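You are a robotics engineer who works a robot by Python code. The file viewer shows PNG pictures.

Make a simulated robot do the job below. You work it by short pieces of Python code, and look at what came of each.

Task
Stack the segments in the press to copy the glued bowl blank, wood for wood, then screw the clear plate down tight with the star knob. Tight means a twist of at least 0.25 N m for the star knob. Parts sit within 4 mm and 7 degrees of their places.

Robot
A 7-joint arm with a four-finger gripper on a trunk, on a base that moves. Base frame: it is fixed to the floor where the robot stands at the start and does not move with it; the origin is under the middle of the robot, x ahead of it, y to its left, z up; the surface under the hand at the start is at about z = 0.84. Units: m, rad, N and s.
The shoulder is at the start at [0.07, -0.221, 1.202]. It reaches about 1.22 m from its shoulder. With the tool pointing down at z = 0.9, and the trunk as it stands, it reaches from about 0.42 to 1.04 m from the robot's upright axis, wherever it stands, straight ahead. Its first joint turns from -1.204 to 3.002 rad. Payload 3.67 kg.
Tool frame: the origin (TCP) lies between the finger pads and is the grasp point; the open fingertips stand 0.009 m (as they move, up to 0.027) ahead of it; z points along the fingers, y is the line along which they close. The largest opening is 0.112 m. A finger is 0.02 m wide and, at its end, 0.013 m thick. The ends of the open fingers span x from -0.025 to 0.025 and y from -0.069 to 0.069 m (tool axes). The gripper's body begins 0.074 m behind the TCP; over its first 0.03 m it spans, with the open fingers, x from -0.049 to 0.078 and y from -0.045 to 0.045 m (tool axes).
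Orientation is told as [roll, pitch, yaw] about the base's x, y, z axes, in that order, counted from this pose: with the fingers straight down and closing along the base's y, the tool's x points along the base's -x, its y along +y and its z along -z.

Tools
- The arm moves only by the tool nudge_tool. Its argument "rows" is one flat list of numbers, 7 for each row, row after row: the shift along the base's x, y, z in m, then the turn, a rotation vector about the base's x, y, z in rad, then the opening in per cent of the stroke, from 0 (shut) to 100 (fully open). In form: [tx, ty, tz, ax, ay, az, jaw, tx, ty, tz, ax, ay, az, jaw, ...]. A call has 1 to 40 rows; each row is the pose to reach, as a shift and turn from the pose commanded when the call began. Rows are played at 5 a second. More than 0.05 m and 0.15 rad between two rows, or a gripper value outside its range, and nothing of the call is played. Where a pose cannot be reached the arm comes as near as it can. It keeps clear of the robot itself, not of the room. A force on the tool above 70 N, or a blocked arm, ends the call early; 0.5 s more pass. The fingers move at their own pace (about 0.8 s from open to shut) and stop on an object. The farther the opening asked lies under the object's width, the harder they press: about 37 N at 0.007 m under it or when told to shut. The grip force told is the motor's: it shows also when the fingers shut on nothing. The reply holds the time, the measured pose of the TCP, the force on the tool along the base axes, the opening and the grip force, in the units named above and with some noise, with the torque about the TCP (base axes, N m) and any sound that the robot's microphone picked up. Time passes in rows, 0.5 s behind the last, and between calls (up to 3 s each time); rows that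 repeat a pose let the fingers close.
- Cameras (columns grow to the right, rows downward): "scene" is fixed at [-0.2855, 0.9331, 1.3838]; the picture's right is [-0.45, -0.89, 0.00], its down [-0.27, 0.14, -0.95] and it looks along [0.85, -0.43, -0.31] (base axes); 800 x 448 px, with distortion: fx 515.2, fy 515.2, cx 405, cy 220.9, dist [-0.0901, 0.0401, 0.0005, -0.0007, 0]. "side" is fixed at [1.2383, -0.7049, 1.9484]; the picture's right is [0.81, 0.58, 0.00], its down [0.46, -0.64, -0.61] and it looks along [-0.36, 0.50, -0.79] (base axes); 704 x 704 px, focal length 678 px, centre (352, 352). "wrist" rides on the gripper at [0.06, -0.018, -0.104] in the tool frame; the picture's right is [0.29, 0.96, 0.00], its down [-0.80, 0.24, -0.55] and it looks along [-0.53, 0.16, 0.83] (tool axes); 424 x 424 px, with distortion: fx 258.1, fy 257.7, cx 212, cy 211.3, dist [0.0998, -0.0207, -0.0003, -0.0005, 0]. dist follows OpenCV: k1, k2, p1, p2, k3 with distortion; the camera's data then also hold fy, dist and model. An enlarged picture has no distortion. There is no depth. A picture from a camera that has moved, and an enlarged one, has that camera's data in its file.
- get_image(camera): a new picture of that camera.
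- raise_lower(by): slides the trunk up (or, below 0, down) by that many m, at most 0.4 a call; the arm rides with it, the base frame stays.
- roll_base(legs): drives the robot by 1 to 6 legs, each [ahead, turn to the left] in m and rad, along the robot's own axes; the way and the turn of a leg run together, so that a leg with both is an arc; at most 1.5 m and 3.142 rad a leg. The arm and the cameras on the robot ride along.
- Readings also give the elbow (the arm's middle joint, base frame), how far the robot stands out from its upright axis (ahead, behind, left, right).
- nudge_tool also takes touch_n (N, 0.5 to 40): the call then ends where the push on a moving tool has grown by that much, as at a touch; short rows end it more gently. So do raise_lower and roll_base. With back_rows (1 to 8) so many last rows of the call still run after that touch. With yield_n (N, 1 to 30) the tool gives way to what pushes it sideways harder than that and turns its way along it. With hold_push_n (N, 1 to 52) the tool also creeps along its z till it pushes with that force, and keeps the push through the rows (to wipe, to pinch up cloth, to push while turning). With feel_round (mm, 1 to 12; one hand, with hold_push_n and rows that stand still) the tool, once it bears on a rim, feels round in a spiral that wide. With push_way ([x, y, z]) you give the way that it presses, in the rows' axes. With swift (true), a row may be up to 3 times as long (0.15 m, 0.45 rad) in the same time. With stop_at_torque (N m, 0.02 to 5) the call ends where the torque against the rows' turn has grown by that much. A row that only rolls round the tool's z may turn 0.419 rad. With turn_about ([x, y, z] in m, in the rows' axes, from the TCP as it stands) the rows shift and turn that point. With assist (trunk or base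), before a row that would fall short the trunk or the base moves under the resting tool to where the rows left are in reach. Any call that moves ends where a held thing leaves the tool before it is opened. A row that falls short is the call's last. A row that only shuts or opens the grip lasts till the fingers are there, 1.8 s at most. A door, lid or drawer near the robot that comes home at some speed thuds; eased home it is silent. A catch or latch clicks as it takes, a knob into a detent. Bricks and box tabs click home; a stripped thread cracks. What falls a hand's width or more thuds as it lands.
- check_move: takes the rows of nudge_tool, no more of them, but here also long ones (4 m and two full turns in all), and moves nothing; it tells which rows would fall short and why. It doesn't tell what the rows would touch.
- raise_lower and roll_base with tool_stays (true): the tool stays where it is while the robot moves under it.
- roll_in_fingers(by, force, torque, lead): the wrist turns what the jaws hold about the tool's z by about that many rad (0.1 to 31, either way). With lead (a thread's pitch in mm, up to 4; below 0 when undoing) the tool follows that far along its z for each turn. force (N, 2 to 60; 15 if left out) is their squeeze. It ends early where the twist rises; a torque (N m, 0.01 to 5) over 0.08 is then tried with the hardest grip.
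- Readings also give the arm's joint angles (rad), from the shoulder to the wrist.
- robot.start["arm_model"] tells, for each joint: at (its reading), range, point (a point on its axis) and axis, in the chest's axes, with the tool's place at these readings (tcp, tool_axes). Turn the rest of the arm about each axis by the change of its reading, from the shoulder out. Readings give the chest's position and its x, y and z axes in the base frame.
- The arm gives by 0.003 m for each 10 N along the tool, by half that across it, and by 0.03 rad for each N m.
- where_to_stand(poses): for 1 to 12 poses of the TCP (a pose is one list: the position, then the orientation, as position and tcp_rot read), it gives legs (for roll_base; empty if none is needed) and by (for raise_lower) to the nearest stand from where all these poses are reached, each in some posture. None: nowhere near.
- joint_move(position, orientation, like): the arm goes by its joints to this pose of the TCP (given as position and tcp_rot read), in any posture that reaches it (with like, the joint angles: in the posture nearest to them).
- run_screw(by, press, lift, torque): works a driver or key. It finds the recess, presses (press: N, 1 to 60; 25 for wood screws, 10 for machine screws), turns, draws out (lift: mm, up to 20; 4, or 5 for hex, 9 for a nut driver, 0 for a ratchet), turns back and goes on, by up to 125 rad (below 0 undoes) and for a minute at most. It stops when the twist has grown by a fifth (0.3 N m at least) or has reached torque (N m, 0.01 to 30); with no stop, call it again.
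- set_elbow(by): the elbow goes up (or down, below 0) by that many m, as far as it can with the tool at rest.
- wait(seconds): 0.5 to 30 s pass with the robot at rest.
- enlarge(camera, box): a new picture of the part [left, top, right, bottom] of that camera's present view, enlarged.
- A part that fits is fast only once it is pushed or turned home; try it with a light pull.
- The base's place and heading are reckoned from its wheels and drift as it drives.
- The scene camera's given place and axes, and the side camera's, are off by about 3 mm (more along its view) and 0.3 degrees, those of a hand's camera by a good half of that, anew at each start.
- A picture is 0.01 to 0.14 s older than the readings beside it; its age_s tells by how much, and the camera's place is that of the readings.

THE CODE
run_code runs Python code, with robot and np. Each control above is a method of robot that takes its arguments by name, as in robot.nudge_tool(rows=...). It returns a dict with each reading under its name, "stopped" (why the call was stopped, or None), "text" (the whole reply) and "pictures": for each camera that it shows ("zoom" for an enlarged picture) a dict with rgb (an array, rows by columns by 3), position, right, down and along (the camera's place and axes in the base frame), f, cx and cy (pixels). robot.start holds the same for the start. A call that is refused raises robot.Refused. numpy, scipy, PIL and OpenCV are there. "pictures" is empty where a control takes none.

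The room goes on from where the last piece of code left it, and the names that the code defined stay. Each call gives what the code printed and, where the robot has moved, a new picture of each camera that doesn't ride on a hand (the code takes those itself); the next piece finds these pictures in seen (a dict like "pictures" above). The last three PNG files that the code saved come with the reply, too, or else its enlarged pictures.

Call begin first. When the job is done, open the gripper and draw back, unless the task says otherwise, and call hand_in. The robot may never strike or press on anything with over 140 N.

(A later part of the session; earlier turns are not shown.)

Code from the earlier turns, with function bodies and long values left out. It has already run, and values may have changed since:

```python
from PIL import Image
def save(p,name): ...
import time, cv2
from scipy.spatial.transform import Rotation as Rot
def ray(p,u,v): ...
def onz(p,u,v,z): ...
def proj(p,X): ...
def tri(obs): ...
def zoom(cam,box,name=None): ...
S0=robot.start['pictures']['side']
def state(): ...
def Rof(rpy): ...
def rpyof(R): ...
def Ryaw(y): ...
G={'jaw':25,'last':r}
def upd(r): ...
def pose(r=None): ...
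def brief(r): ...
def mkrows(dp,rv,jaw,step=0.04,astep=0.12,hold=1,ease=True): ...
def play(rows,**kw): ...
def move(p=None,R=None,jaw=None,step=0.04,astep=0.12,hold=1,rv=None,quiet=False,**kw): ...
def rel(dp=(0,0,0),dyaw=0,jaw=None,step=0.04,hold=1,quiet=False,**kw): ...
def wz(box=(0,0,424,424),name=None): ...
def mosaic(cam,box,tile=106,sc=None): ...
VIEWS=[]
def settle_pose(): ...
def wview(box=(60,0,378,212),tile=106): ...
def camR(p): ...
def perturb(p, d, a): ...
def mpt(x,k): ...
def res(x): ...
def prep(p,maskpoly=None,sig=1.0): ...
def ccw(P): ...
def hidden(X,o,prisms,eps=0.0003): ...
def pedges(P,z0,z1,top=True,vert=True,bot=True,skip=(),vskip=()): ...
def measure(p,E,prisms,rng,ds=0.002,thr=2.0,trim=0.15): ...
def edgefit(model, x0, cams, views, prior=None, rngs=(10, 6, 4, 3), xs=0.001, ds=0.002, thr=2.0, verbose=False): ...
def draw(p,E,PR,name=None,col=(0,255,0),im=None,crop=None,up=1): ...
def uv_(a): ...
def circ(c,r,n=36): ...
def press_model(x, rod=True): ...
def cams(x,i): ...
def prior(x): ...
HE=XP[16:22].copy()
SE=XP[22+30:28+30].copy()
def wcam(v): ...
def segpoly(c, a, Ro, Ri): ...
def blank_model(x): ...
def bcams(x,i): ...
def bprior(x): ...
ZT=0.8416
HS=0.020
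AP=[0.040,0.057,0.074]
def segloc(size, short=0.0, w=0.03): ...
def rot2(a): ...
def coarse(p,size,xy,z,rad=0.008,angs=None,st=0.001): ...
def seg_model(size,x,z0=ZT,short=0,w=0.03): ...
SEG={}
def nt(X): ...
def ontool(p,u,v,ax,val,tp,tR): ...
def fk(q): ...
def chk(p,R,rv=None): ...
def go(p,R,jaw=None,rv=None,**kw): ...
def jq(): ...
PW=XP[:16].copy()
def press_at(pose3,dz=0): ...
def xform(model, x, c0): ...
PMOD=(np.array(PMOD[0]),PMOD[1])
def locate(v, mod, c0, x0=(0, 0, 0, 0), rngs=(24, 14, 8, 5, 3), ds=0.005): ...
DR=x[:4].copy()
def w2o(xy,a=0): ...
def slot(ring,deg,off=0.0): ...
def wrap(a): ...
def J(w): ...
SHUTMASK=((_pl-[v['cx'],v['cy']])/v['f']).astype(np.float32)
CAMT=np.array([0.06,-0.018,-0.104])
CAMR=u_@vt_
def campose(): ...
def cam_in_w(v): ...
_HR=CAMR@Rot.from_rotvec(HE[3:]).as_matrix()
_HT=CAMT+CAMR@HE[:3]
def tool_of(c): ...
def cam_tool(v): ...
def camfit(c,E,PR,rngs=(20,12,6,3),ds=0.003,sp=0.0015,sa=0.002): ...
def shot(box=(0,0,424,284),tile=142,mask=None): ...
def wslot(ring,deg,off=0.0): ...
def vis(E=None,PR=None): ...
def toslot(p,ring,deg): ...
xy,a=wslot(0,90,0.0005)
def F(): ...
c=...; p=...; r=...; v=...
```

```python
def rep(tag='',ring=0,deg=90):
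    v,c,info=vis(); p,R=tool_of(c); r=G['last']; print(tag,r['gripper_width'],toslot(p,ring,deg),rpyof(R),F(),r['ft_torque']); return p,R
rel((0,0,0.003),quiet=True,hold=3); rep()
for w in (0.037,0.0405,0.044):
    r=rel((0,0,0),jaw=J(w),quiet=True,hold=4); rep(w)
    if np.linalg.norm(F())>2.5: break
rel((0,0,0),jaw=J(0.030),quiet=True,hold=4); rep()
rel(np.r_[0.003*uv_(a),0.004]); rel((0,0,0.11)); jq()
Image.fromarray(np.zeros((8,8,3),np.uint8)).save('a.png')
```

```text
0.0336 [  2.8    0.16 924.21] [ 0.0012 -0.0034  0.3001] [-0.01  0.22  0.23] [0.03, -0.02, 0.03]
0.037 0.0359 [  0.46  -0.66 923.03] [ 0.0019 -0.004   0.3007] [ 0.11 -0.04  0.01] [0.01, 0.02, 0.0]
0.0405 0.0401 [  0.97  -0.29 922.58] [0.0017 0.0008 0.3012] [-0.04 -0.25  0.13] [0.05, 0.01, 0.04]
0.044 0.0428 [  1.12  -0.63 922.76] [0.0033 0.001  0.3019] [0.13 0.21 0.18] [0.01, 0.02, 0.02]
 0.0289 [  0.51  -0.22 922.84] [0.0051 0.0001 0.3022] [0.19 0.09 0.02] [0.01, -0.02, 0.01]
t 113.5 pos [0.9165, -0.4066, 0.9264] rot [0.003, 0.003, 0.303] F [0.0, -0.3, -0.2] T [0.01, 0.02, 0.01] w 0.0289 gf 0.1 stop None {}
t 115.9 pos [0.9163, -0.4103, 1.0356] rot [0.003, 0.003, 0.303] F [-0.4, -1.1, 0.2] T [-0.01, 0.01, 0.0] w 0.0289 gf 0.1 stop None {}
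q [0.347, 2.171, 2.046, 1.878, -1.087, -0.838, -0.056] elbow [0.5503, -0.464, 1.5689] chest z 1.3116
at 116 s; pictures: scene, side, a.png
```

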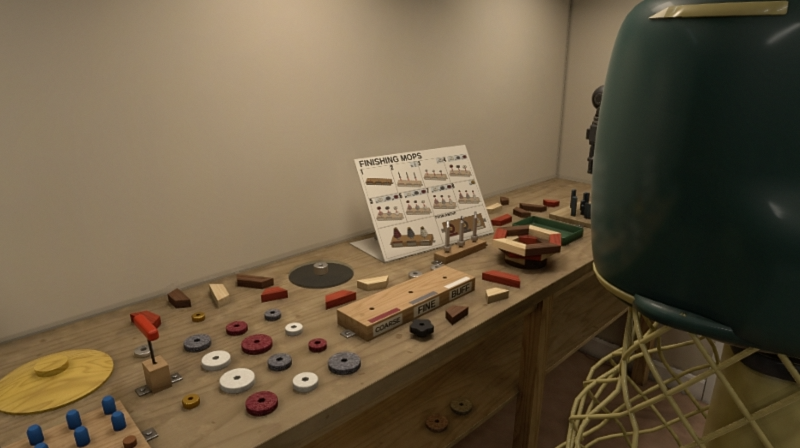

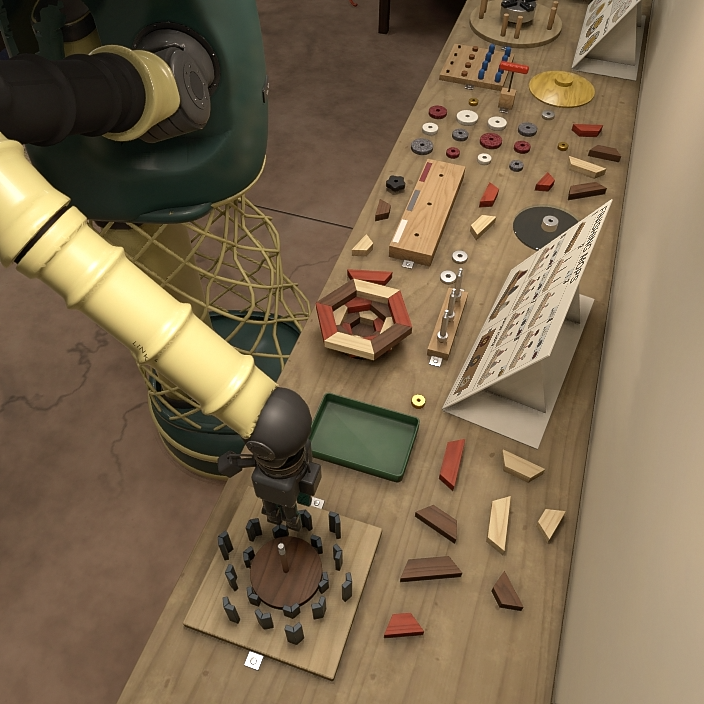

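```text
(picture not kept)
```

```python
TIP=0.0289
_v0=VIEWS[3]
BODY=((np.array([(-900,900),(0,765),(60,742),(120,728),(232,735),(332,795),(355,868),(380,875),(1060,1008),(1120,905),(1180,890),(1900,900),(1900,2500),(-900,2500)],float)-[_v0['cx'],_v0['cy']])/_v0['f']).astype(np.float32)
def finger_hulls(w):
    w=w*1000; ky=w/2+13.7; kz=-75.3+np.sqrt(54.5**2-(ky-28.5)**2); H=[]
    for s in(1,-1):
        for xs in((3.2,26.5),(-26.5,-3.2)):
            prof=[[(w/2-0.6,kz+2),(w/2-0.6,kz+49.5),(w/2+10,kz+50.5),(w/2+13.8,kz+45),(w/2+17,kz+2)],
                  [(ky+8.3*np.cos(t),kz+8.3*np.sin(t)) for t in np.arange(10)*np.pi/5]]
            d=np.array([ky-28.5,kz+75.3]); d/=np.linalg.norm(d); n=np.array([d[1],-d[0]]); P0=np.array([28.5,-75.3])
            prof.append([P0+n*7,P0+d*50+n*7,P0+d*48-n*9.5,P0+d*14-n*9.5,P0-n*7])
            for pr in prof: H.append(np.array([(x,s*y,z) for x in xs for y,z in pr])/1000)
    return H
def prep2(v,w):
    prep(v,BODY); ct=cam_tool(v); m=np.ones_like(v['_ok'])
    for h in finger_hulls(w): cv2.fillConvexPoly(m,cv2.convexHull(np.round(proj(ct,h)).astype(np.int32)),0)
    v['_ok']&=cv2.erode(m,np.ones((7,7),np.uint8)); return v
def shot(box=(0,0,424,284),tile=142):
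    return prep2(mosaic('wrist',box,tile),G['last']['gripper_width'])
SHORT=0.00045; WID=0.0298
def segedges(size):
    P=segloc(size,SHORT,WID); return np.array(pedges(P,-HS,0)),P   # origin: middle of the top face
def fit_seg(v,size,T0,R0_,sp=(0.01,0.01,0.01),sa=(0.01,0.01,0.1),rngs=(16,10,6,3)):
    # pose of a segment in the tool frame
    E,P=segedges(size); ct=cam_tool(v)
    def TR(x): return T0+x[:3],R0_@Rot.from_rotvec(x[3:]).as_matrix()
    def cam(x,i):
        T,R=TR(x); q=dict(ct); q['position']=R.T@(ct['position']-T)
        for k in('right','down','along'): q[k]=R.T@ct[k]
        return q
    x,info=edgefit(lambda x:(E,[(P,-HS,0)]),np.zeros(6),cam,[ct],lambda x:np.r_[x[:3]/sp,x[3:]/sa],rngs=rngs,ds=0.0007,thr=1.5)
    info['cam']=cam(x,0); info['mod']=(E,[(P,-HS,0)]); return *TR(x),info
def Rz3(a): return Rot.from_rotvec([0,0,a]).as_matrix()
def see_seg(n,name=None,rngs=(24,14,8,4,3),coarse_=False):
    size=int(n[1])-1; v=shot((71,0,355,284)); c=wcam(v); p,R=tool_of(c)
    xy,a=w2o(SEG[n][:2],SEG[n][2])
    if coarse_:
        q=coarse(c,size,xy,ZT+HS+DR[3],rad=0.012,angs=a+np.radians(np.arange(-6,7,1.5))); xy,a=q[:2],q[2]
    T,Rs,info=fit_seg(v,size,R.T@(np.r_[xy,ZT+HS+DR[3]]-p),R.T@Rz3(a),sa=(0.001,0.001,0.1),rngs=rngs)
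    Tw=R@T; aw=np.arctan2(*(R@Rs)[[1,0],0])
    print(n,'rel',(Tw*1000).round(2),'abs',p+Tw,'vs map',((p+Tw)[:2]-w2o(SEG[n][:2])[0]).round(4),'dyaw',round(wrap(aw-a),4),info['n'],round(info['rms'],2))
    if name: draw(info['cam'],*info['mod'],name)
    return Tw,aw,p,R,v
n='r1b'; xy,a=w2o(SEG[n][:2],SEG[n][2]); R=Ryaw(a+np.pi/2)
go(np.r_[xy,1.03],R,jaw=J(0.052)); go(np.r_[xy,0.915],R,hold=2); jq()
Tw,aw,p,R,v=see_seg(n,'a.png')
im=v['rgb'].copy(); im[v['_ok']==0]//=2; im[v['_ok']==0,2]+=60; Image.fromarray(im).save('b.png')
```

```text
t 118.4 pos [1.1258, -0.4092, 1.0261] rot [-0.007, 0.002, 0.703] F [0.3, -0.3, 0.0] T [0.03, 0.0, -0.02] w 0.0507 gf 0.0 stop None {}
t 120.7 pos [1.1251, -0.3958, 0.9203] rot [0.004, -0.005, 0.725] F [-0.15, -0.1, -0.09] T [0.0, -0.02, 0.01] w 0.0513 gf 0.0 stop None {}
q [0.518, 1.658, 2.25, 1.445, -1.478, -1.204, -0.36] elbow [0.6642, -0.4814, 1.3388] chest z 1.3142
r1b rel [  0.52  -9.76 -58.74] abs [ 1.1247 -0.4056  0.8617] vs map [-0.0004 -0.001 ] dyaw -0.0074 [3] 0.17
at 121 s; pictures: scene, side, a.png, b.png
```

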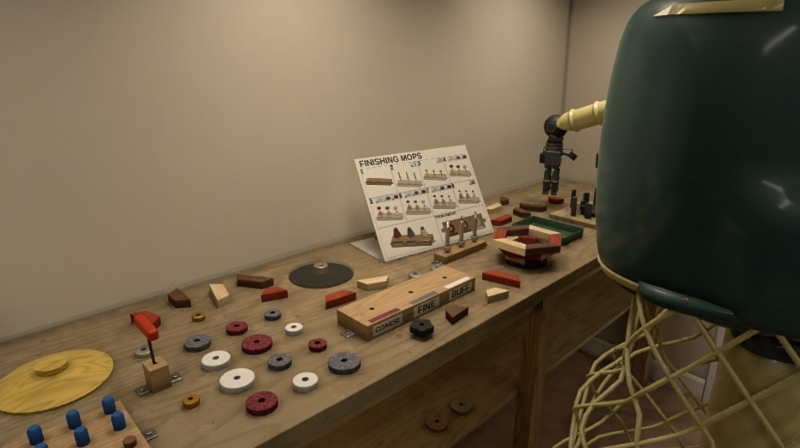

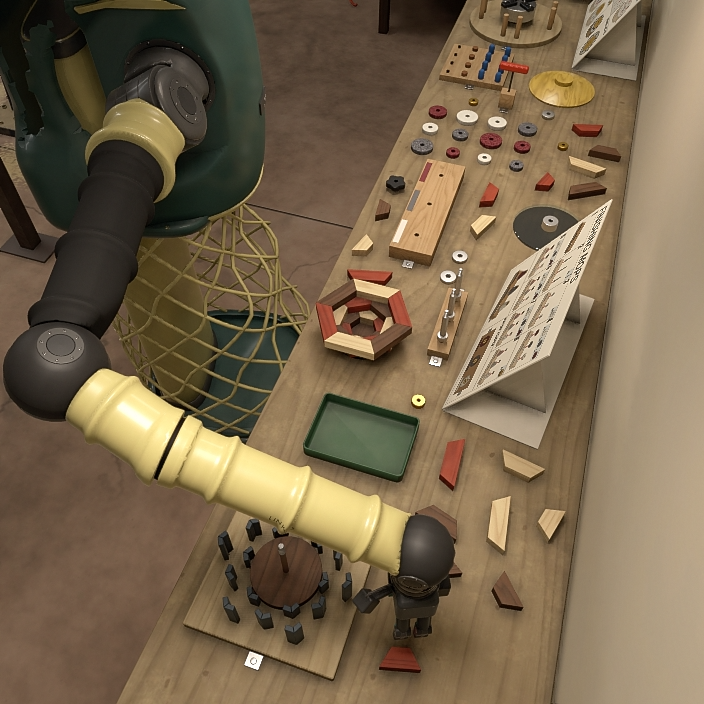

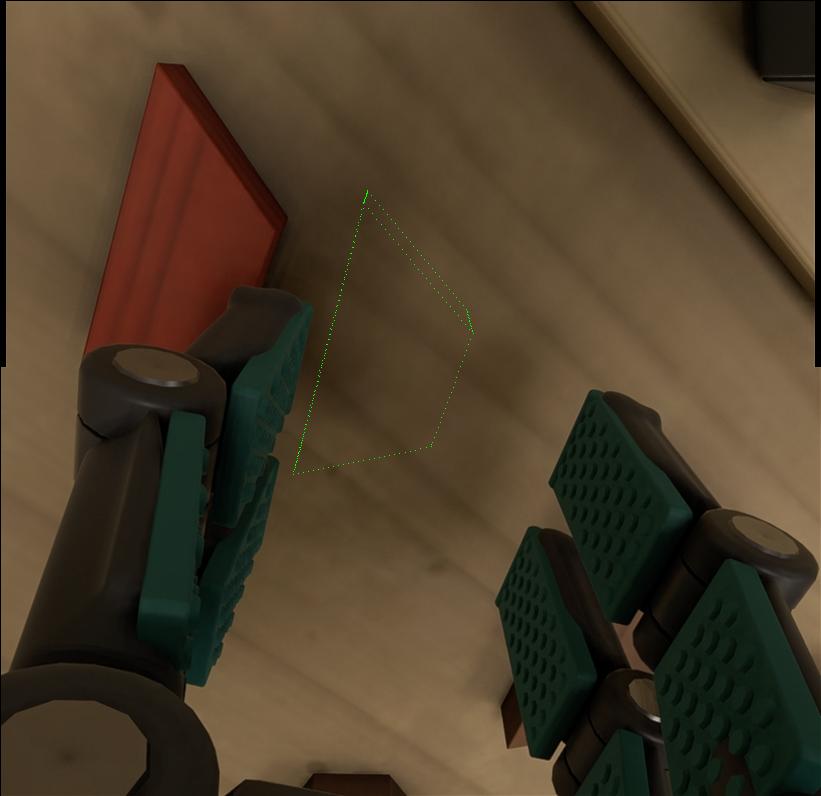

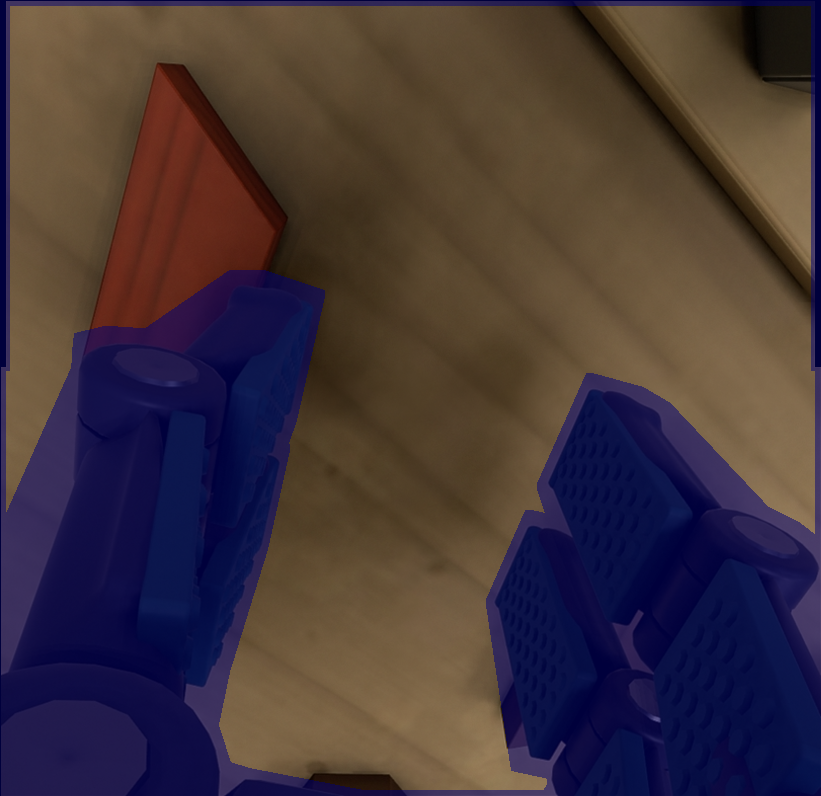

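```python
print(G['last']['text'])
r=upd(robot.wait(seconds=1)); brief(r); jq()
for i in range(6):
    r=rel((0,0,0.02),step=0.005,hold=1); jq(); print(r['chest position'],r['chest axes'][2])
```

```text
t: 120.7
position: [1.1251, -0.3958, 0.9203]
tcp_rot: [0.004, -0.005, 0.725]
force: [0.0, -0.7, -0.5]
mean force: [-0.15, -0.1, -0.09]
ft_torque: [0.0, -0.02, 0.01]
gripper_width: 0.0513
grip_force: 0.0
joint angles: [0.518, 1.658, 2.25, 1.445, -1.478, -1.204, -0.36]
elbow: [0.6642, -0.4814, 1.3388]
joints allow a turn about the tool's z of: [3.491, -2.443]
trunk travel left (down, up): [-0.761, 0.079]
robot x, y, heading: [0.203, 0.1034, 0.563]
stands out: [0.571, 0.28, 0.301, 0.97]
chest position: [0.227, 0.0598, 1.3142]
chest axes: [[0.8467, 0.532, -0.0002], [-0.5315, 0.846, 0.0409], [0.0219, -0.0345, 0.9992]]
t 121.7 pos [1.1252, -0.3959, 0.9205] rot [0.006, -0.006, 0.729] F [-0.05, 0.21, -0.32] T [0.01, -0.02, -0.01] w 0.0508 gf 0.0 stop None {}
q [0.52, 1.656, 2.25, 1.44, -1.475, -1.204, -0.368] elbow [0.663, -0.4803, 1.3354] chest z 1.3146
t 123.7 pos [1.1243, -0.3957, 0.9396] rot [0.007, -0.004, 0.722] F [0.3, 0.3, -0.3] T [0.0, 0.01, 0.0] w 0.0508 gf 0.0 stop None {}
q [0.543, 1.672, 2.251, 1.45, -1.468, -1.23, -0.361] elbow [0.6592, -0.4817, 1.3425] chest z 1.3151
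[0.2273, 0.0619, 1.3151] [0.0207, -0.0327, 0.9992]
t 125.2 pos [1.1237, -0.3963, 0.9603] rot [0.007, -0.004, 0.722] F [0.5, 0.0, 0.0] T [-0.01, 0.0, -0.02] w 0.0512 gf 0.0 stop None {}
q [0.567, 1.684, 2.257, 1.461, -1.466, -1.26, -0.36] elbow [0.6573, -0.4824, 1.3463] chest z 1.315
[0.2269, 0.0624, 1.315] [0.0205, -0.0324, 0.9993]
t 126.7 pos [1.1231, -0.3967, 0.9794] rot [0.007, -0.004, 0.722] F [0.0, 0.3, -0.6] T [0.01, 0.02, 0.04] w 0.0512 gf 0.2 stop None {}
q [0.59, 1.696, 2.264, 1.466, -1.463, -1.292, -0.36] elbow [0.6514, -0.4874, 1.3556] chest z 1.3152
[0.2257, 0.062, 1.3152] [0.0203, -0.0322, 0.9993]
t 128.3 pos [1.1247, -0.397, 1.0011] rot [0.004, -0.005, 0.723] F [-0.1, 0.5, -0.6] T [0.01, 0.0, 0.02] w 0.0512 gf 0.0 stop None {}
q [0.654, 1.703, 2.244, 1.477, -1.471, -1.335, -0.358] elbow [0.6447, -0.4899, 1.3537] chest z 1.3108
[0.2247, 0.0628, 1.3108] [0.0203, -0.0321, 0.9993]
t 129.8 pos [1.1249, -0.3986, 1.0211] rot [0.008, -0.005, 0.721] F [0.6, -0.5, -1.3] T [-0.03, 0.01, -0.01] w 0.0512 gf 0.1 stop None {}
q [0.679, 1.712, 2.257, 1.478, -1.471, -1.372, -0.36] elbow [0.6426, -0.4915, 1.3583] chest z 1.3108
[0.2247, 0.063, 1.3108] [0.0203, -0.032, 0.9993]
t 131.6 pos [1.1251, -0.3963, 1.0407] rot [0.008, -0.005, 0.721] F [0.8, -0.2, 0.4] T [-0.02, 0.01, 0.0] w 0.0512 gf 0.0 stop None {}
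q [0.742, 1.712, 2.246, 1.484, -1.484, -1.422, -0.356] elbow [0.6395, -0.4929, 1.3531] chest z 1.3091
[0.2264, 0.0627, 1.3091] [0.0202, -0.0318, 0.9993]
at 132 s; pictures: scene, side
```

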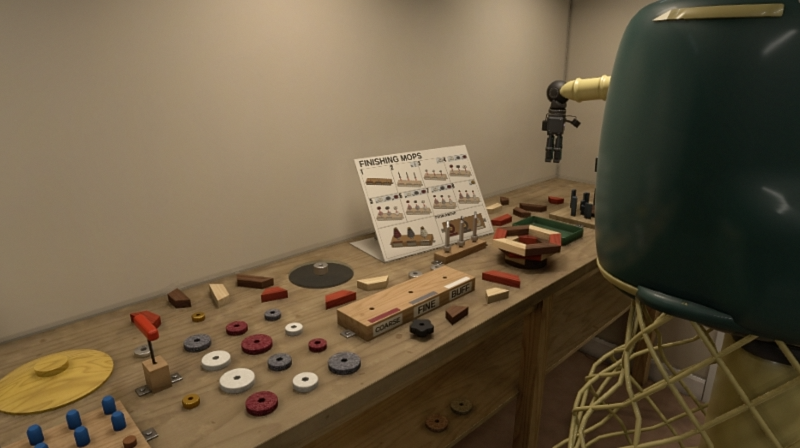

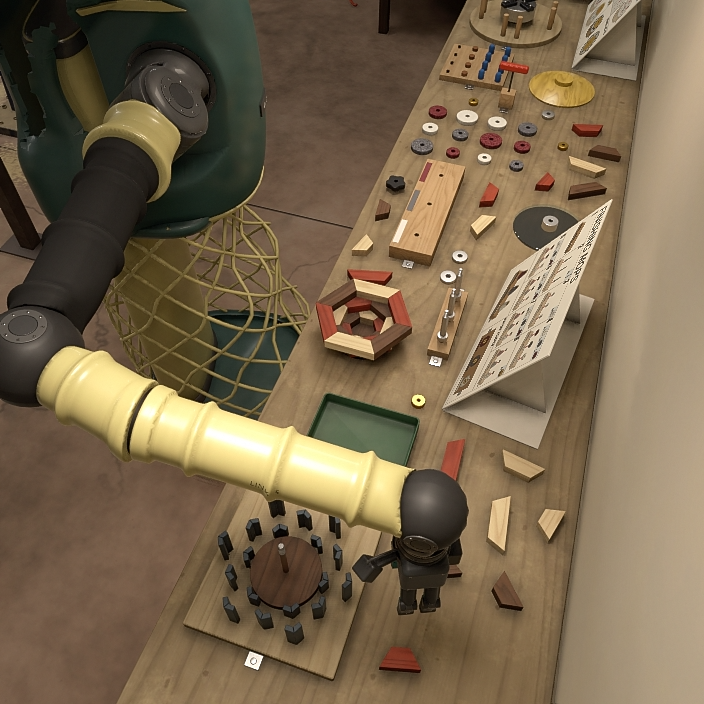

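```python
def lean():
    r=G['last']; print('chest',r['chest position'],'up',r['chest axes'][2],'base',r['robot x, y, heading'],'q',r['joint angles'],'elbow',r['elbow'])
b0=zoom('side',[100,250,330,480],'a.png')
r=rel((0,0,0.04),step=0.01); lean()
for i in range(4):
    r=rel((-0.055,0.01,0),step=0.01); lean()
b1=zoom('side',[100,250,330,480],'b.png')
```

```text
t 133.8 pos [1.1245, -0.3975, 1.0812] rot [0.008, -0.005, 0.721] F [0.0, 0.5, -0.2] T [0.04, -0.01, 0.02] w 0.0509 gf 0.0 stop None {}
chest [0.2262, 0.0628, 1.309] up [0.0201, -0.0318, 0.9993] base [0.203, 0.1034, 0.563] q [0.789, 1.716, 2.279, 1.485, -1.494, -1.501, -0.354] elbow [0.6394, -0.4926, 1.355]
t 136.0 pos [1.069, -0.3854, 1.0816] rot [-0.002, -0.005, 0.724] F [0.0, -0.1, -0.2] T [-0.04, 0.02, -0.01] w 0.0509 gf 0.1 stop None {}
chest [0.2239, 0.0666, 1.311] up [0.0185, -0.0291, 0.9994] base [0.2029, 0.1034, 0.563] q [0.855, 1.826, 2.143, 1.649, -1.447, -1.422, -0.291] elbow [0.5955, -0.5138, 1.3886]
t 138.8 pos [1.0139, -0.3767, 1.0815] rot [-0.001, -0.005, 0.724] F [0.4, -0.8, -0.5] T [0.05, 0.02, 0.03] w 0.0509 gf 0.2 stop None {}
chest [0.2161, 0.0771, 1.3105] up [0.0138, -0.0217, 0.9997] base [0.2029, 0.1035, 0.563] q [0.866, 1.918, 2.068, 1.772, -1.407, -1.347, -0.264] elbow [0.5563, -0.5226, 1.4155]
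t 141.3 pos [0.9605, -0.3673, 1.0804] rot [0.001, -0.005, 0.722] F [0.3, -0.4, -0.7] T [-0.03, -0.02, 0.02] w 0.0509 gf 0.1 stop None {}
chest [0.2096, 0.0873, 1.3084] up [0.0084, -0.0131, 0.9999] base [0.2029, 0.1035, 0.563] q [0.862, 2.007, 2.007, 1.881, -1.377, -1.274, -0.25] elbow [0.5195, -0.529, 1.443]
t 144.1 pos [0.904, -0.3583, 1.0791] rot [0.003, -0.006, 0.721] F [-0.5, 0.7, 0.6] T [-0.05, -0.04, -0.01] w 0.0509 gf 0.0 stop None {}
chest [0.2024, 0.1016, 1.3077] up [0.0018, -0.0028, 1.0] base [0.2029, 0.1035, 0.563] q [0.869, 2.091, 1.941, 1.979, -1.358, -1.206, -0.246] elbow [0.4824, -0.532, 1.4654]
at 144 s; pictures: scene, side, a.png, b.png
```

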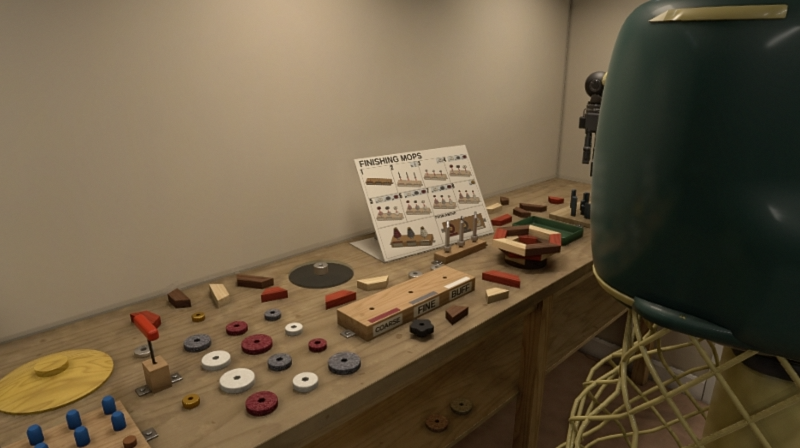

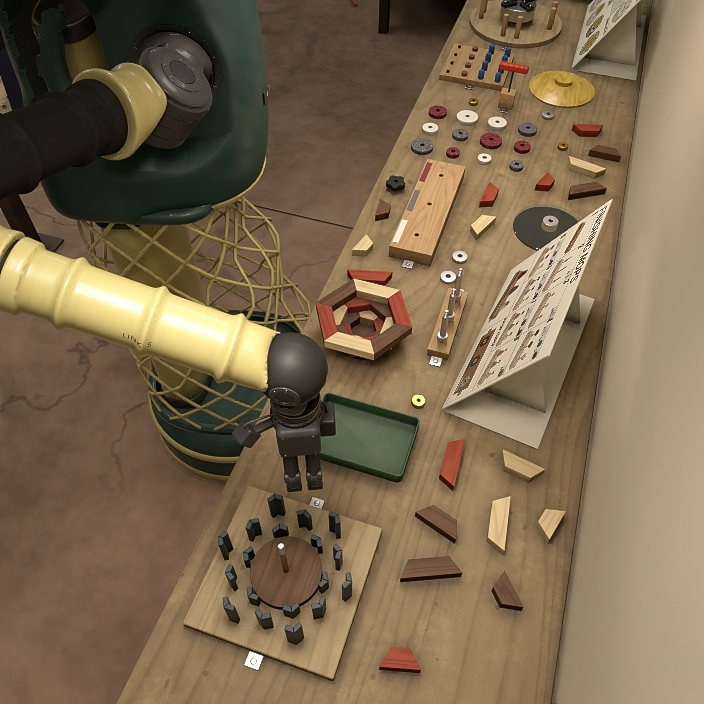

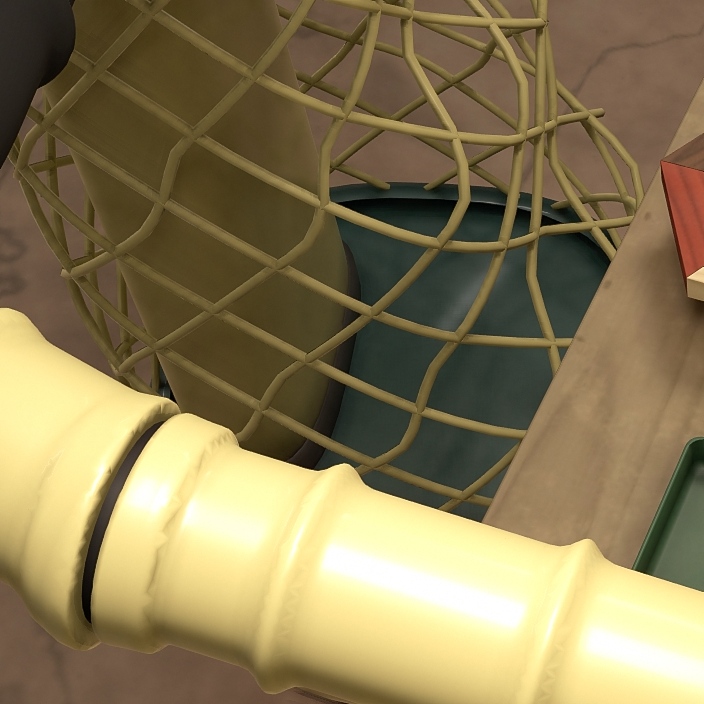

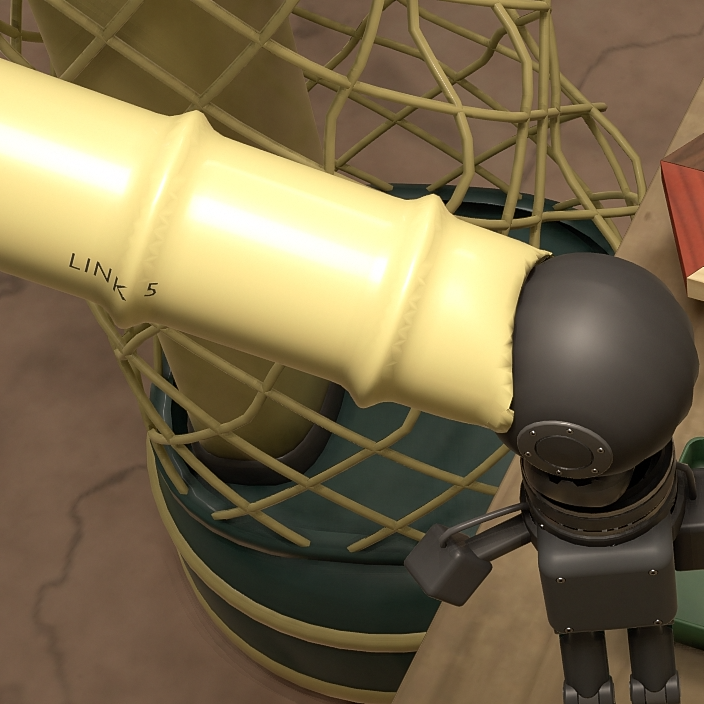

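```python
r=rel((0,0,0.05),step=0.02)
for i in range(3):
    r=upd(robot.roll_base(legs=[[0,-0.235]],tool_stays=True)); brief(r); lean()
```

```text
t 146.3 pos [0.9028, -0.3563, 1.1313] rot [0.001, -0.005, 0.724] F [-0.6, 0.7, -0.5] T [0.02, 0.0, 0.01] w 0.0509 gf 0.1 stop None {}
t 149.4 pos [0.9033, -0.3552, 1.1314] rot [0.001, -0.007, 0.718] F [-0.1, -0.3, 0.5] T [0.02, 0.0, -0.02] w 0.0509 gf 0.2 stop None {}
chest [0.2025, 0.0937, 1.31] up [0.003, -0.0085, 1.0] base [0.1977, 0.105, 0.324] q [0.857, 1.726, 2.302, 1.95, -1.473, -1.552, -0.134] elbow [0.4778, -0.5796, 1.3613]
t 152.6 pos [0.9042, -0.3578, 1.1293] rot [0.005, -0.008, 0.716] F [0.7, -0.5, 0.1] T [0.0, 0.04, -0.03] w 0.0509 gf 0.0 stop None {}
chest [0.1995, 0.1032, 1.3065] up [0.0004, -0.0011, 1.0] base [0.2004, 0.1077, 0.096] q [1.004, 1.278, 2.346, 1.843, -1.658, -1.82, -0.134] elbow [0.4951, -0.5827, 1.231]
t 155.5 pos [0.9022, -0.3598, 1.1307] rot [0.006, -0.007, 0.711] F [0.9, 0.4, 0.2] T [-0.01, 0.01, 0.02] w 0.0509 gf 0.1 stop None {}
chest [0.2002, 0.1033, 1.3077] up [0.0001, -0.0008, 1.0] base [0.2009, 0.1032, -0.145] q [1.143, 0.909, 2.258, 1.724, -1.782, -1.932, -0.171] elbow [0.4945, -0.5612, 1.188]
at 155 s; pictures: scene, side
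```

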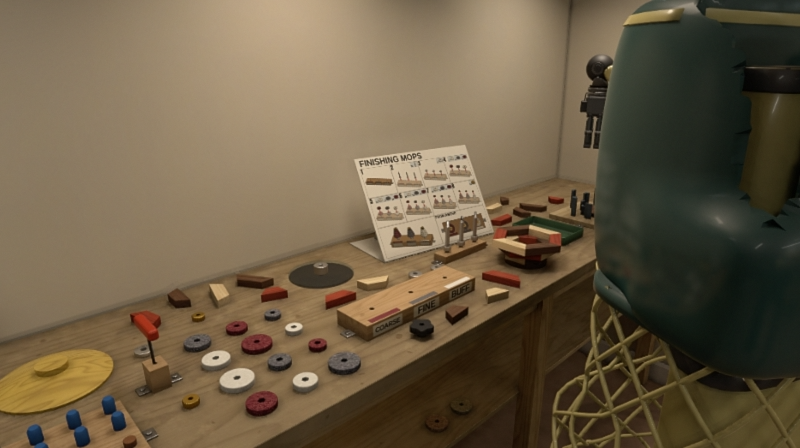

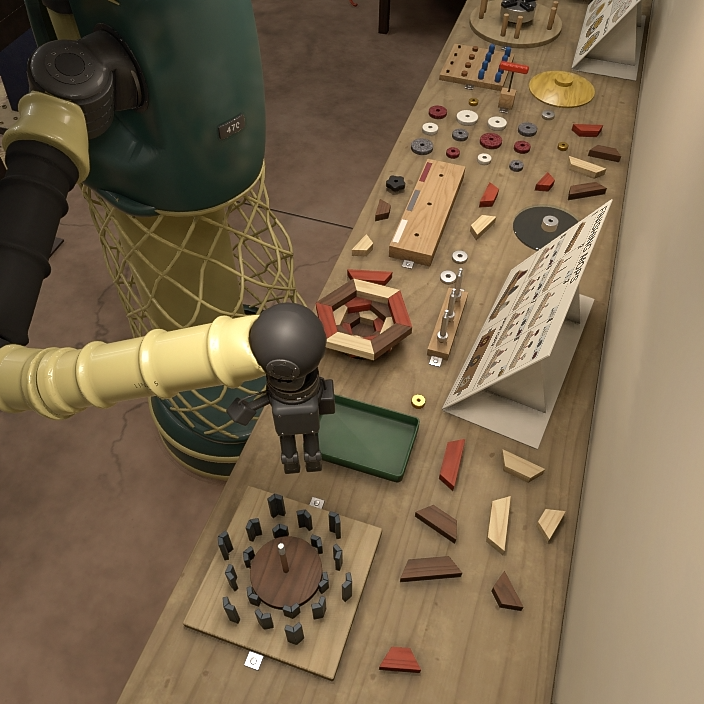

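```python
r=upd(robot.set_elbow(by=0.3)); brief(r); lean()
r=upd(robot.set_elbow(by=0.25)); brief(r); lean()
r=upd(robot.raise_lower(by=-0.06)); brief(r); lean()
```

```text
t 159.0 pos [0.9017, -0.3593, 1.131] rot [0.006, -0.007, 0.711] F [1.1, 0.5, 0.7] T [-0.01, -0.02, 0.02] w 0.0509 gf 0.1 stop None {}
chest [0.1993, 0.1039, 1.3095] up [-0.0001, -0.0004, 1.0] base [0.2009, 0.1032, -0.145] q [2.155, 0.894, 0.836, 1.724, -1.239, -1.269, -0.209] elbow [0.4804, -0.5512, 1.4809]
t 161.4 pos [0.9024, -0.3572, 1.132] rot [0.006, -0.007, 0.711] F [0.1, 0.5, -1.1] T [-0.04, 0.01, -0.03] w 0.0511 gf 0.0 stop None {}
chest [0.2005, 0.1044, 1.3079] up [0.0004, 0.0006, 1.0] base [0.2009, 0.1032, -0.145] q [2.475, 0.278, -0.005, 1.724, -0.298, -0.752, -0.815] elbow [0.5521, -0.3132, 1.6768]
t 162.7 pos [0.9029, -0.3591, 1.0716] rot [0.006, -0.007, 0.711] F [0.0, 1.1, 0.1] T [-0.03, -0.03, -0.01] w 0.0508 gf 0.0 stop None {}
chest [0.1995, 0.1045, 1.2486] up [0.0001, -0.0003, 1.0] base [0.2009, 0.1032, -0.145] q [2.475, 0.272, -0.012, 1.723, -0.288, -0.752, -0.826] elbow [0.5502, -0.3122, 1.6199]
at 163 s; pictures: scene, side
```

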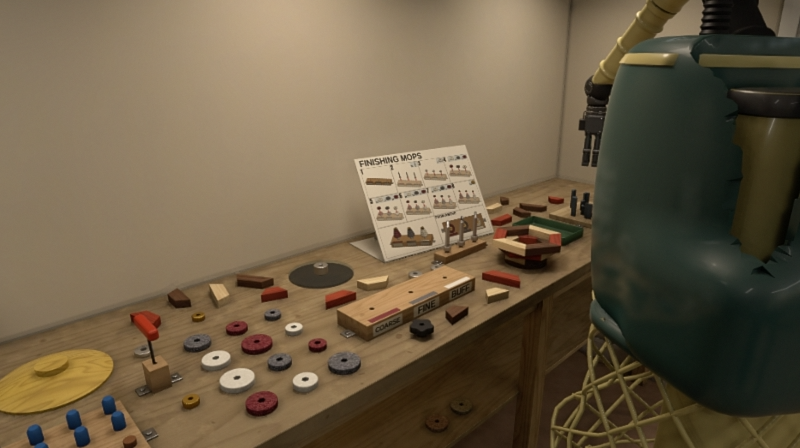

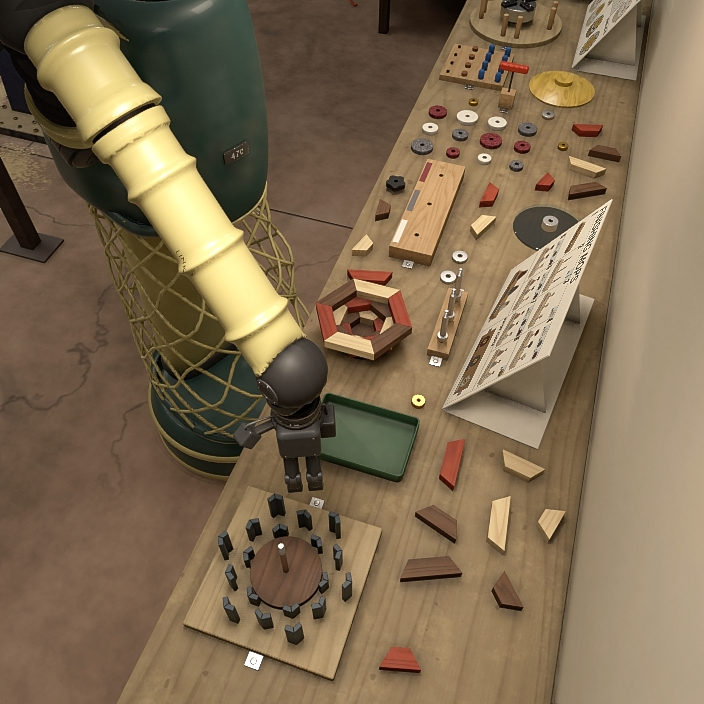

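```python
def side_seg(n,uv=None):
    size=int(n[1])-1
    u,v=(proj(S0,np.r_[SEG[n][:2],0.86])[0] if uv is None else uv)
    u0=int(min(max(u-59,0),704-118)); v0=int(min(max(v-59,0),704-118))
    p=perturb(prep(zoom('side',[u0,v0,u0+118,v0+118])),SE[:3],SE[3:])
    xi=SEG[n] if uv is None else coarse(p,size,onz(S0,u,v,0.86)[:2],ZT+HS)
    x,info=edgefit(lambda x:seg_model(size,x,ZT,SHORT,WID),xi,lambda x,i:p,[p],rngs=(7,5,3))
    print(n,x,'moved',((x-SEG[n])[:2]*1000).round(1),round(np.degrees(wrap(x[2]-SEG[n][2])),1),info['n'],round(info['rms'],2)); return x
SEG['r1b']=side_seg('r1b',(400,657))
for n in ['w3b','w1b','w2b','m3b']: side_seg(n)
def reloc(name=None):
    global DR
    R=pose()[1]; yw=rpyof(R)[2]; R=Ryaw(yw)
    go(np.r_[w2o(PW[:2])[0],1.07]+R@np.array([0.025,0,0]),R,jaw=100,step=0.025,hold=3,quiet=True)
    v=shot((71,0,355,284))
    x,info,c=locate(v,PMOD,PW[:2],x0=DR,rngs=(28,16,8,4,3)); print('DR',x[:4],info['n'],round(info['rms'],2))
    if info['rms']<0.7: DR=x[:4].copy()
    else: print('BAD FIT')
    if name: draw(c,*xform(PMOD,x,PW[:2]),name)
reloc('a.png'); lean()
```

```text
r1b [ 1.1482 -0.4514  5.2662] moved [ 24.5 -44.1] -9.0 [120] 0.32
w3b [ 1.1108 -0.3067  5.4259] moved [-0.  0.] 0.0 [188] 0.28
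w1b [ 1.23   -0.2712  0.9866] moved [ 0. -0.] -0.0 [142] 0.3
w2b [ 1.0816 -0.2263  4.6868] moved [0.2 0.1] -0.1 [159] 0.36
m3b [ 1.1639 -0.1707  0.3779] moved [-0.  0.] -0.1 [192] 0.33
DR [-0.0009  0.0003 -0.0033  0.0001] [866] 0.55
chest [0.1996, 0.1042, 1.2485] up [0.0001, -0.0005, 1.0] base [0.2009, 0.1032, -0.145] q [2.435, 0.384, -0.066, 1.587, -0.332, -0.822, -0.935] elbow [0.5445, -0.3713, 1.593]
at 165 s; pictures: scene, side, a.png
```

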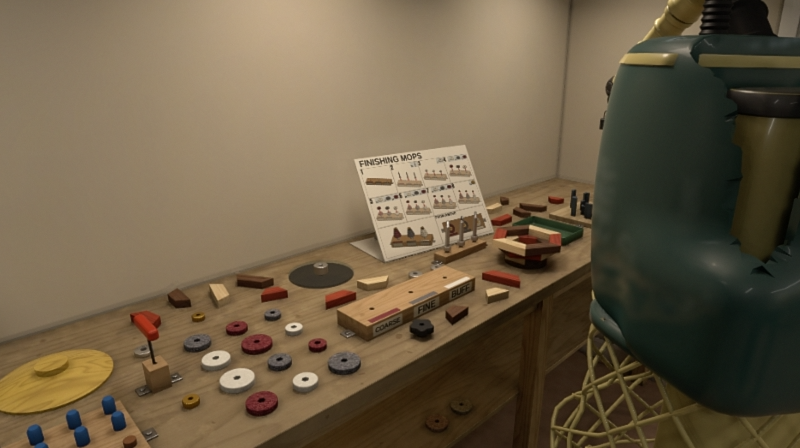

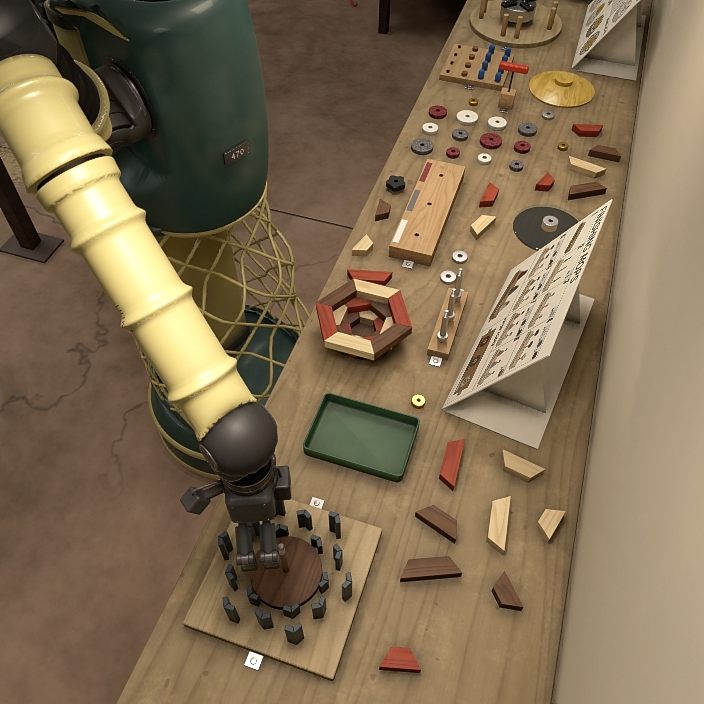

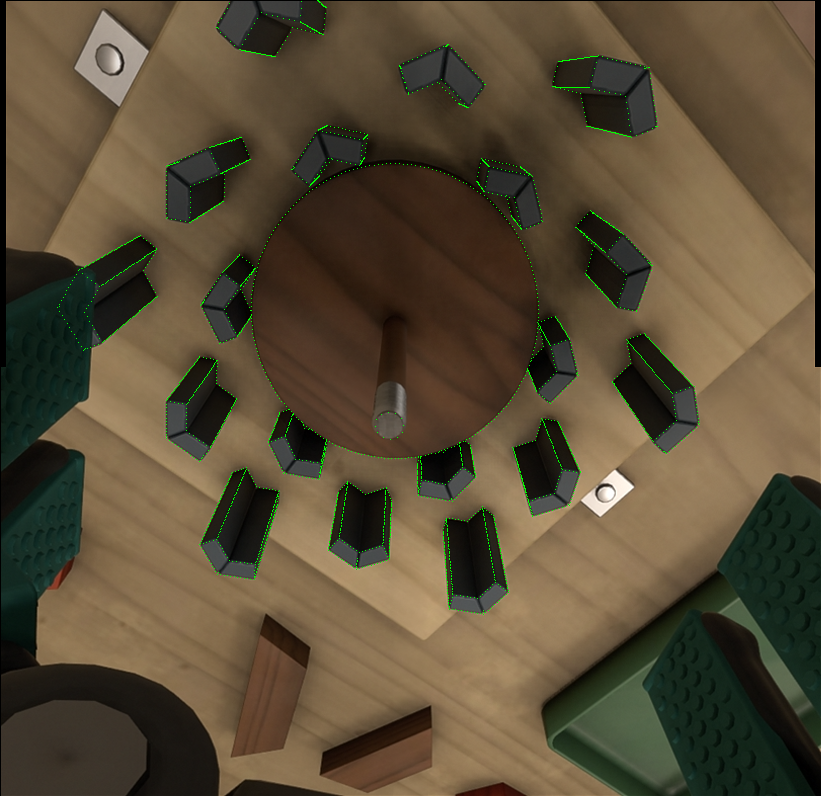

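```python
def base(): return np.array(G['last']['robot x, y, heading'])
def b2o(f,l):
    b=base(); return b[:2]+rot2(b[2])@np.array([f,l])
def drive(legs):
    r=upd(robot.roll_base(legs=[[float(a),float(b)] for a,b in legs]))
    print('base',r['robot x, y, heading'],'nt',nt(base()[:2]),'stop',r['stopped'])
    if r['stopped']: raise RuntimeError(r['text'])
go(np.r_[b2o(0.66,-0.2),1.07],pose()[1],step=0.025); lean()
h=base()[2]
drive([[0,(0.2975-np.pi/2)-h],[0.15,0],[0,np.pi/2-np.radians(20)]]); lean()
reloc(); lean()
```

```text
t 168.1 pos [0.8244, -0.1901, 1.0692] rot [-0.004, -0.003, 0.711] F [0.2, -1.0, -0.2] T [-0.01, -0.01, 0.01] w 0.1122 gf 0.0 stop None {}
chest [0.1996, 0.1042, 1.2485] up [0.0001, -0.0006, 1.0] base [0.2009, 0.1032, -0.145] q [2.592, 0.077, 0.101, 2.025, -0.216, -0.579, -0.63] elbow [0.5296, -0.2048, 1.6711]
base [0.2418, -0.0385, -0.051] nt [ 0.2199 -0.1077] stop None
chest [0.2425, -0.0373, 1.247] up [0.0002, -0.0001, 1.0] base [0.2418, -0.0385, -0.051] q [2.59, 0.079, 0.101, 2.021, -0.216, -0.585, -0.63] elbow [0.6034, -0.3127, 1.6745]
DR [-0.0013  0.0006 -0.0052 -0.0015] [896] 0.54
chest [0.2424, -0.0378, 1.247] up [0.0002, -0.0005, 1.0] base [0.2418, -0.0385, -0.051] q [2.581, 0.321, -0.099, 1.897, -0.347, -0.668, -0.841] elbow [0.585, -0.4434, 1.6448]
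at 179 s; pictures: scene, side, 451_zoom.png, 452_zoom.png, 453_zoom.png
```

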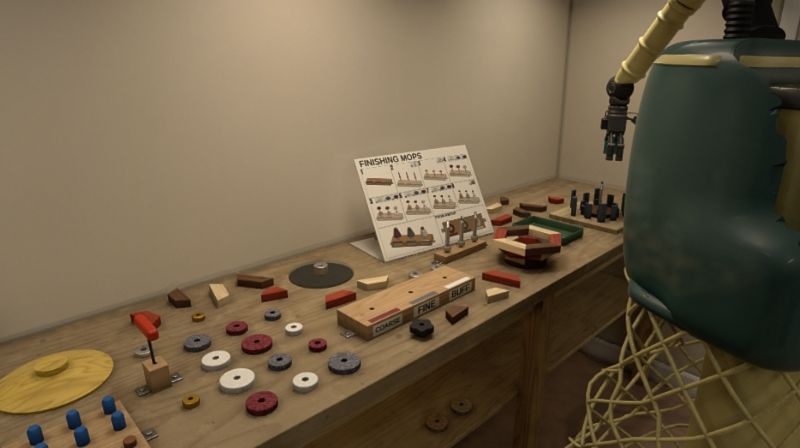

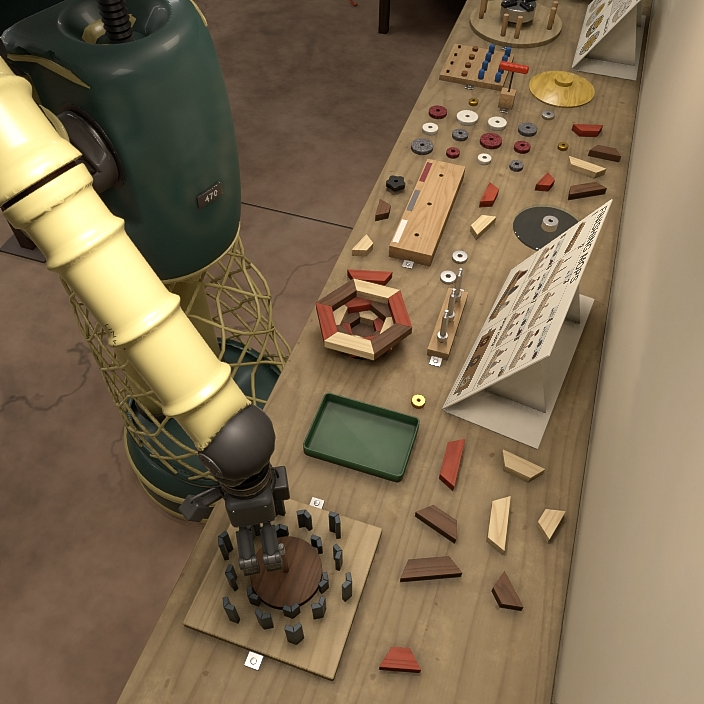

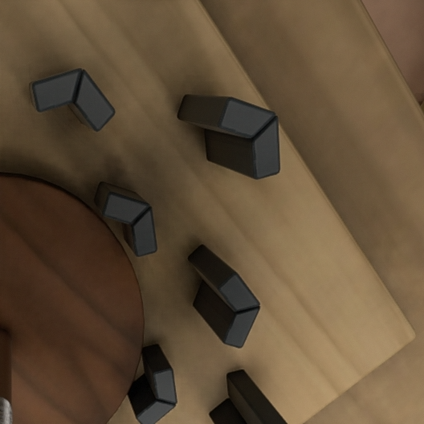

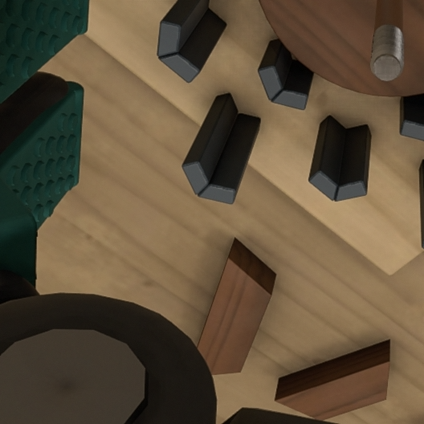

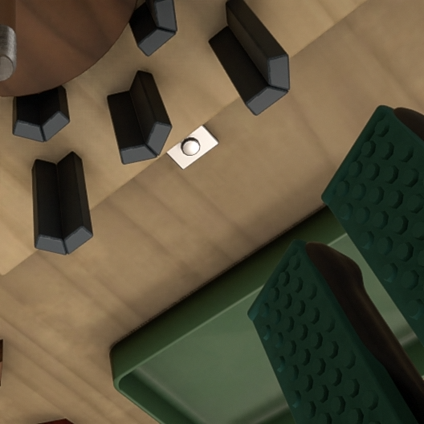

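```python
DR[3]=0
def tilt(): return float(np.hypot(*G['last']['chest axes'][2][:2]))
def sgo(p,R,jaw=None,step=0.025,**kw):
    r=go(p,R,jaw,step=step,quiet=True,**kw)
    e=np.array(r['position'])-p
    if tilt()>0.004 or np.linalg.norm(e)>0.006: lean(); raise RuntimeError('lean or path error %s'%e)
    return r
n='r1b'; xy,a=w2o(SEG[n][:2],SEG[n][2]); R=Ryaw(a+np.pi/2)
sgo(np.r_[xy,1.05],R,jaw=J(0.052)); lean()
sgo(np.r_[xy,0.96],R,step=0.015); sgo(np.r_[xy,0.91],R,step=0.01,hold=2); lean()
Tw,aw,p,R,v=see_seg(n,'a.png')
```

```text
chest [0.2426, -0.0383, 1.2488] up [0.0005, -0.0005, 1.0] base [0.2418, -0.0385, -0.051] q [2.182, 0.215, 0.026, 1.201, -0.178, -0.986, -0.667] elbow [0.7316, -0.3943, 1.5054]
chest [0.2421, -0.0381, 1.2488] up [0.0001, -0.0004, 1.0] base [0.2418, -0.0385, -0.051] q [2.005, 0.222, 0.042, 1.173, -0.175, -0.831, -0.663] elbow [0.7709, -0.4011, 1.4276]
r1b rel [ -0.77  -1.78 -51.17] abs [ 1.1474 -0.4523  0.8594] vs map [ 0.0005 -0.0004] dyaw 0.0056 [421] 0.52
at 186 s; pictures: scene, side, a.png
```

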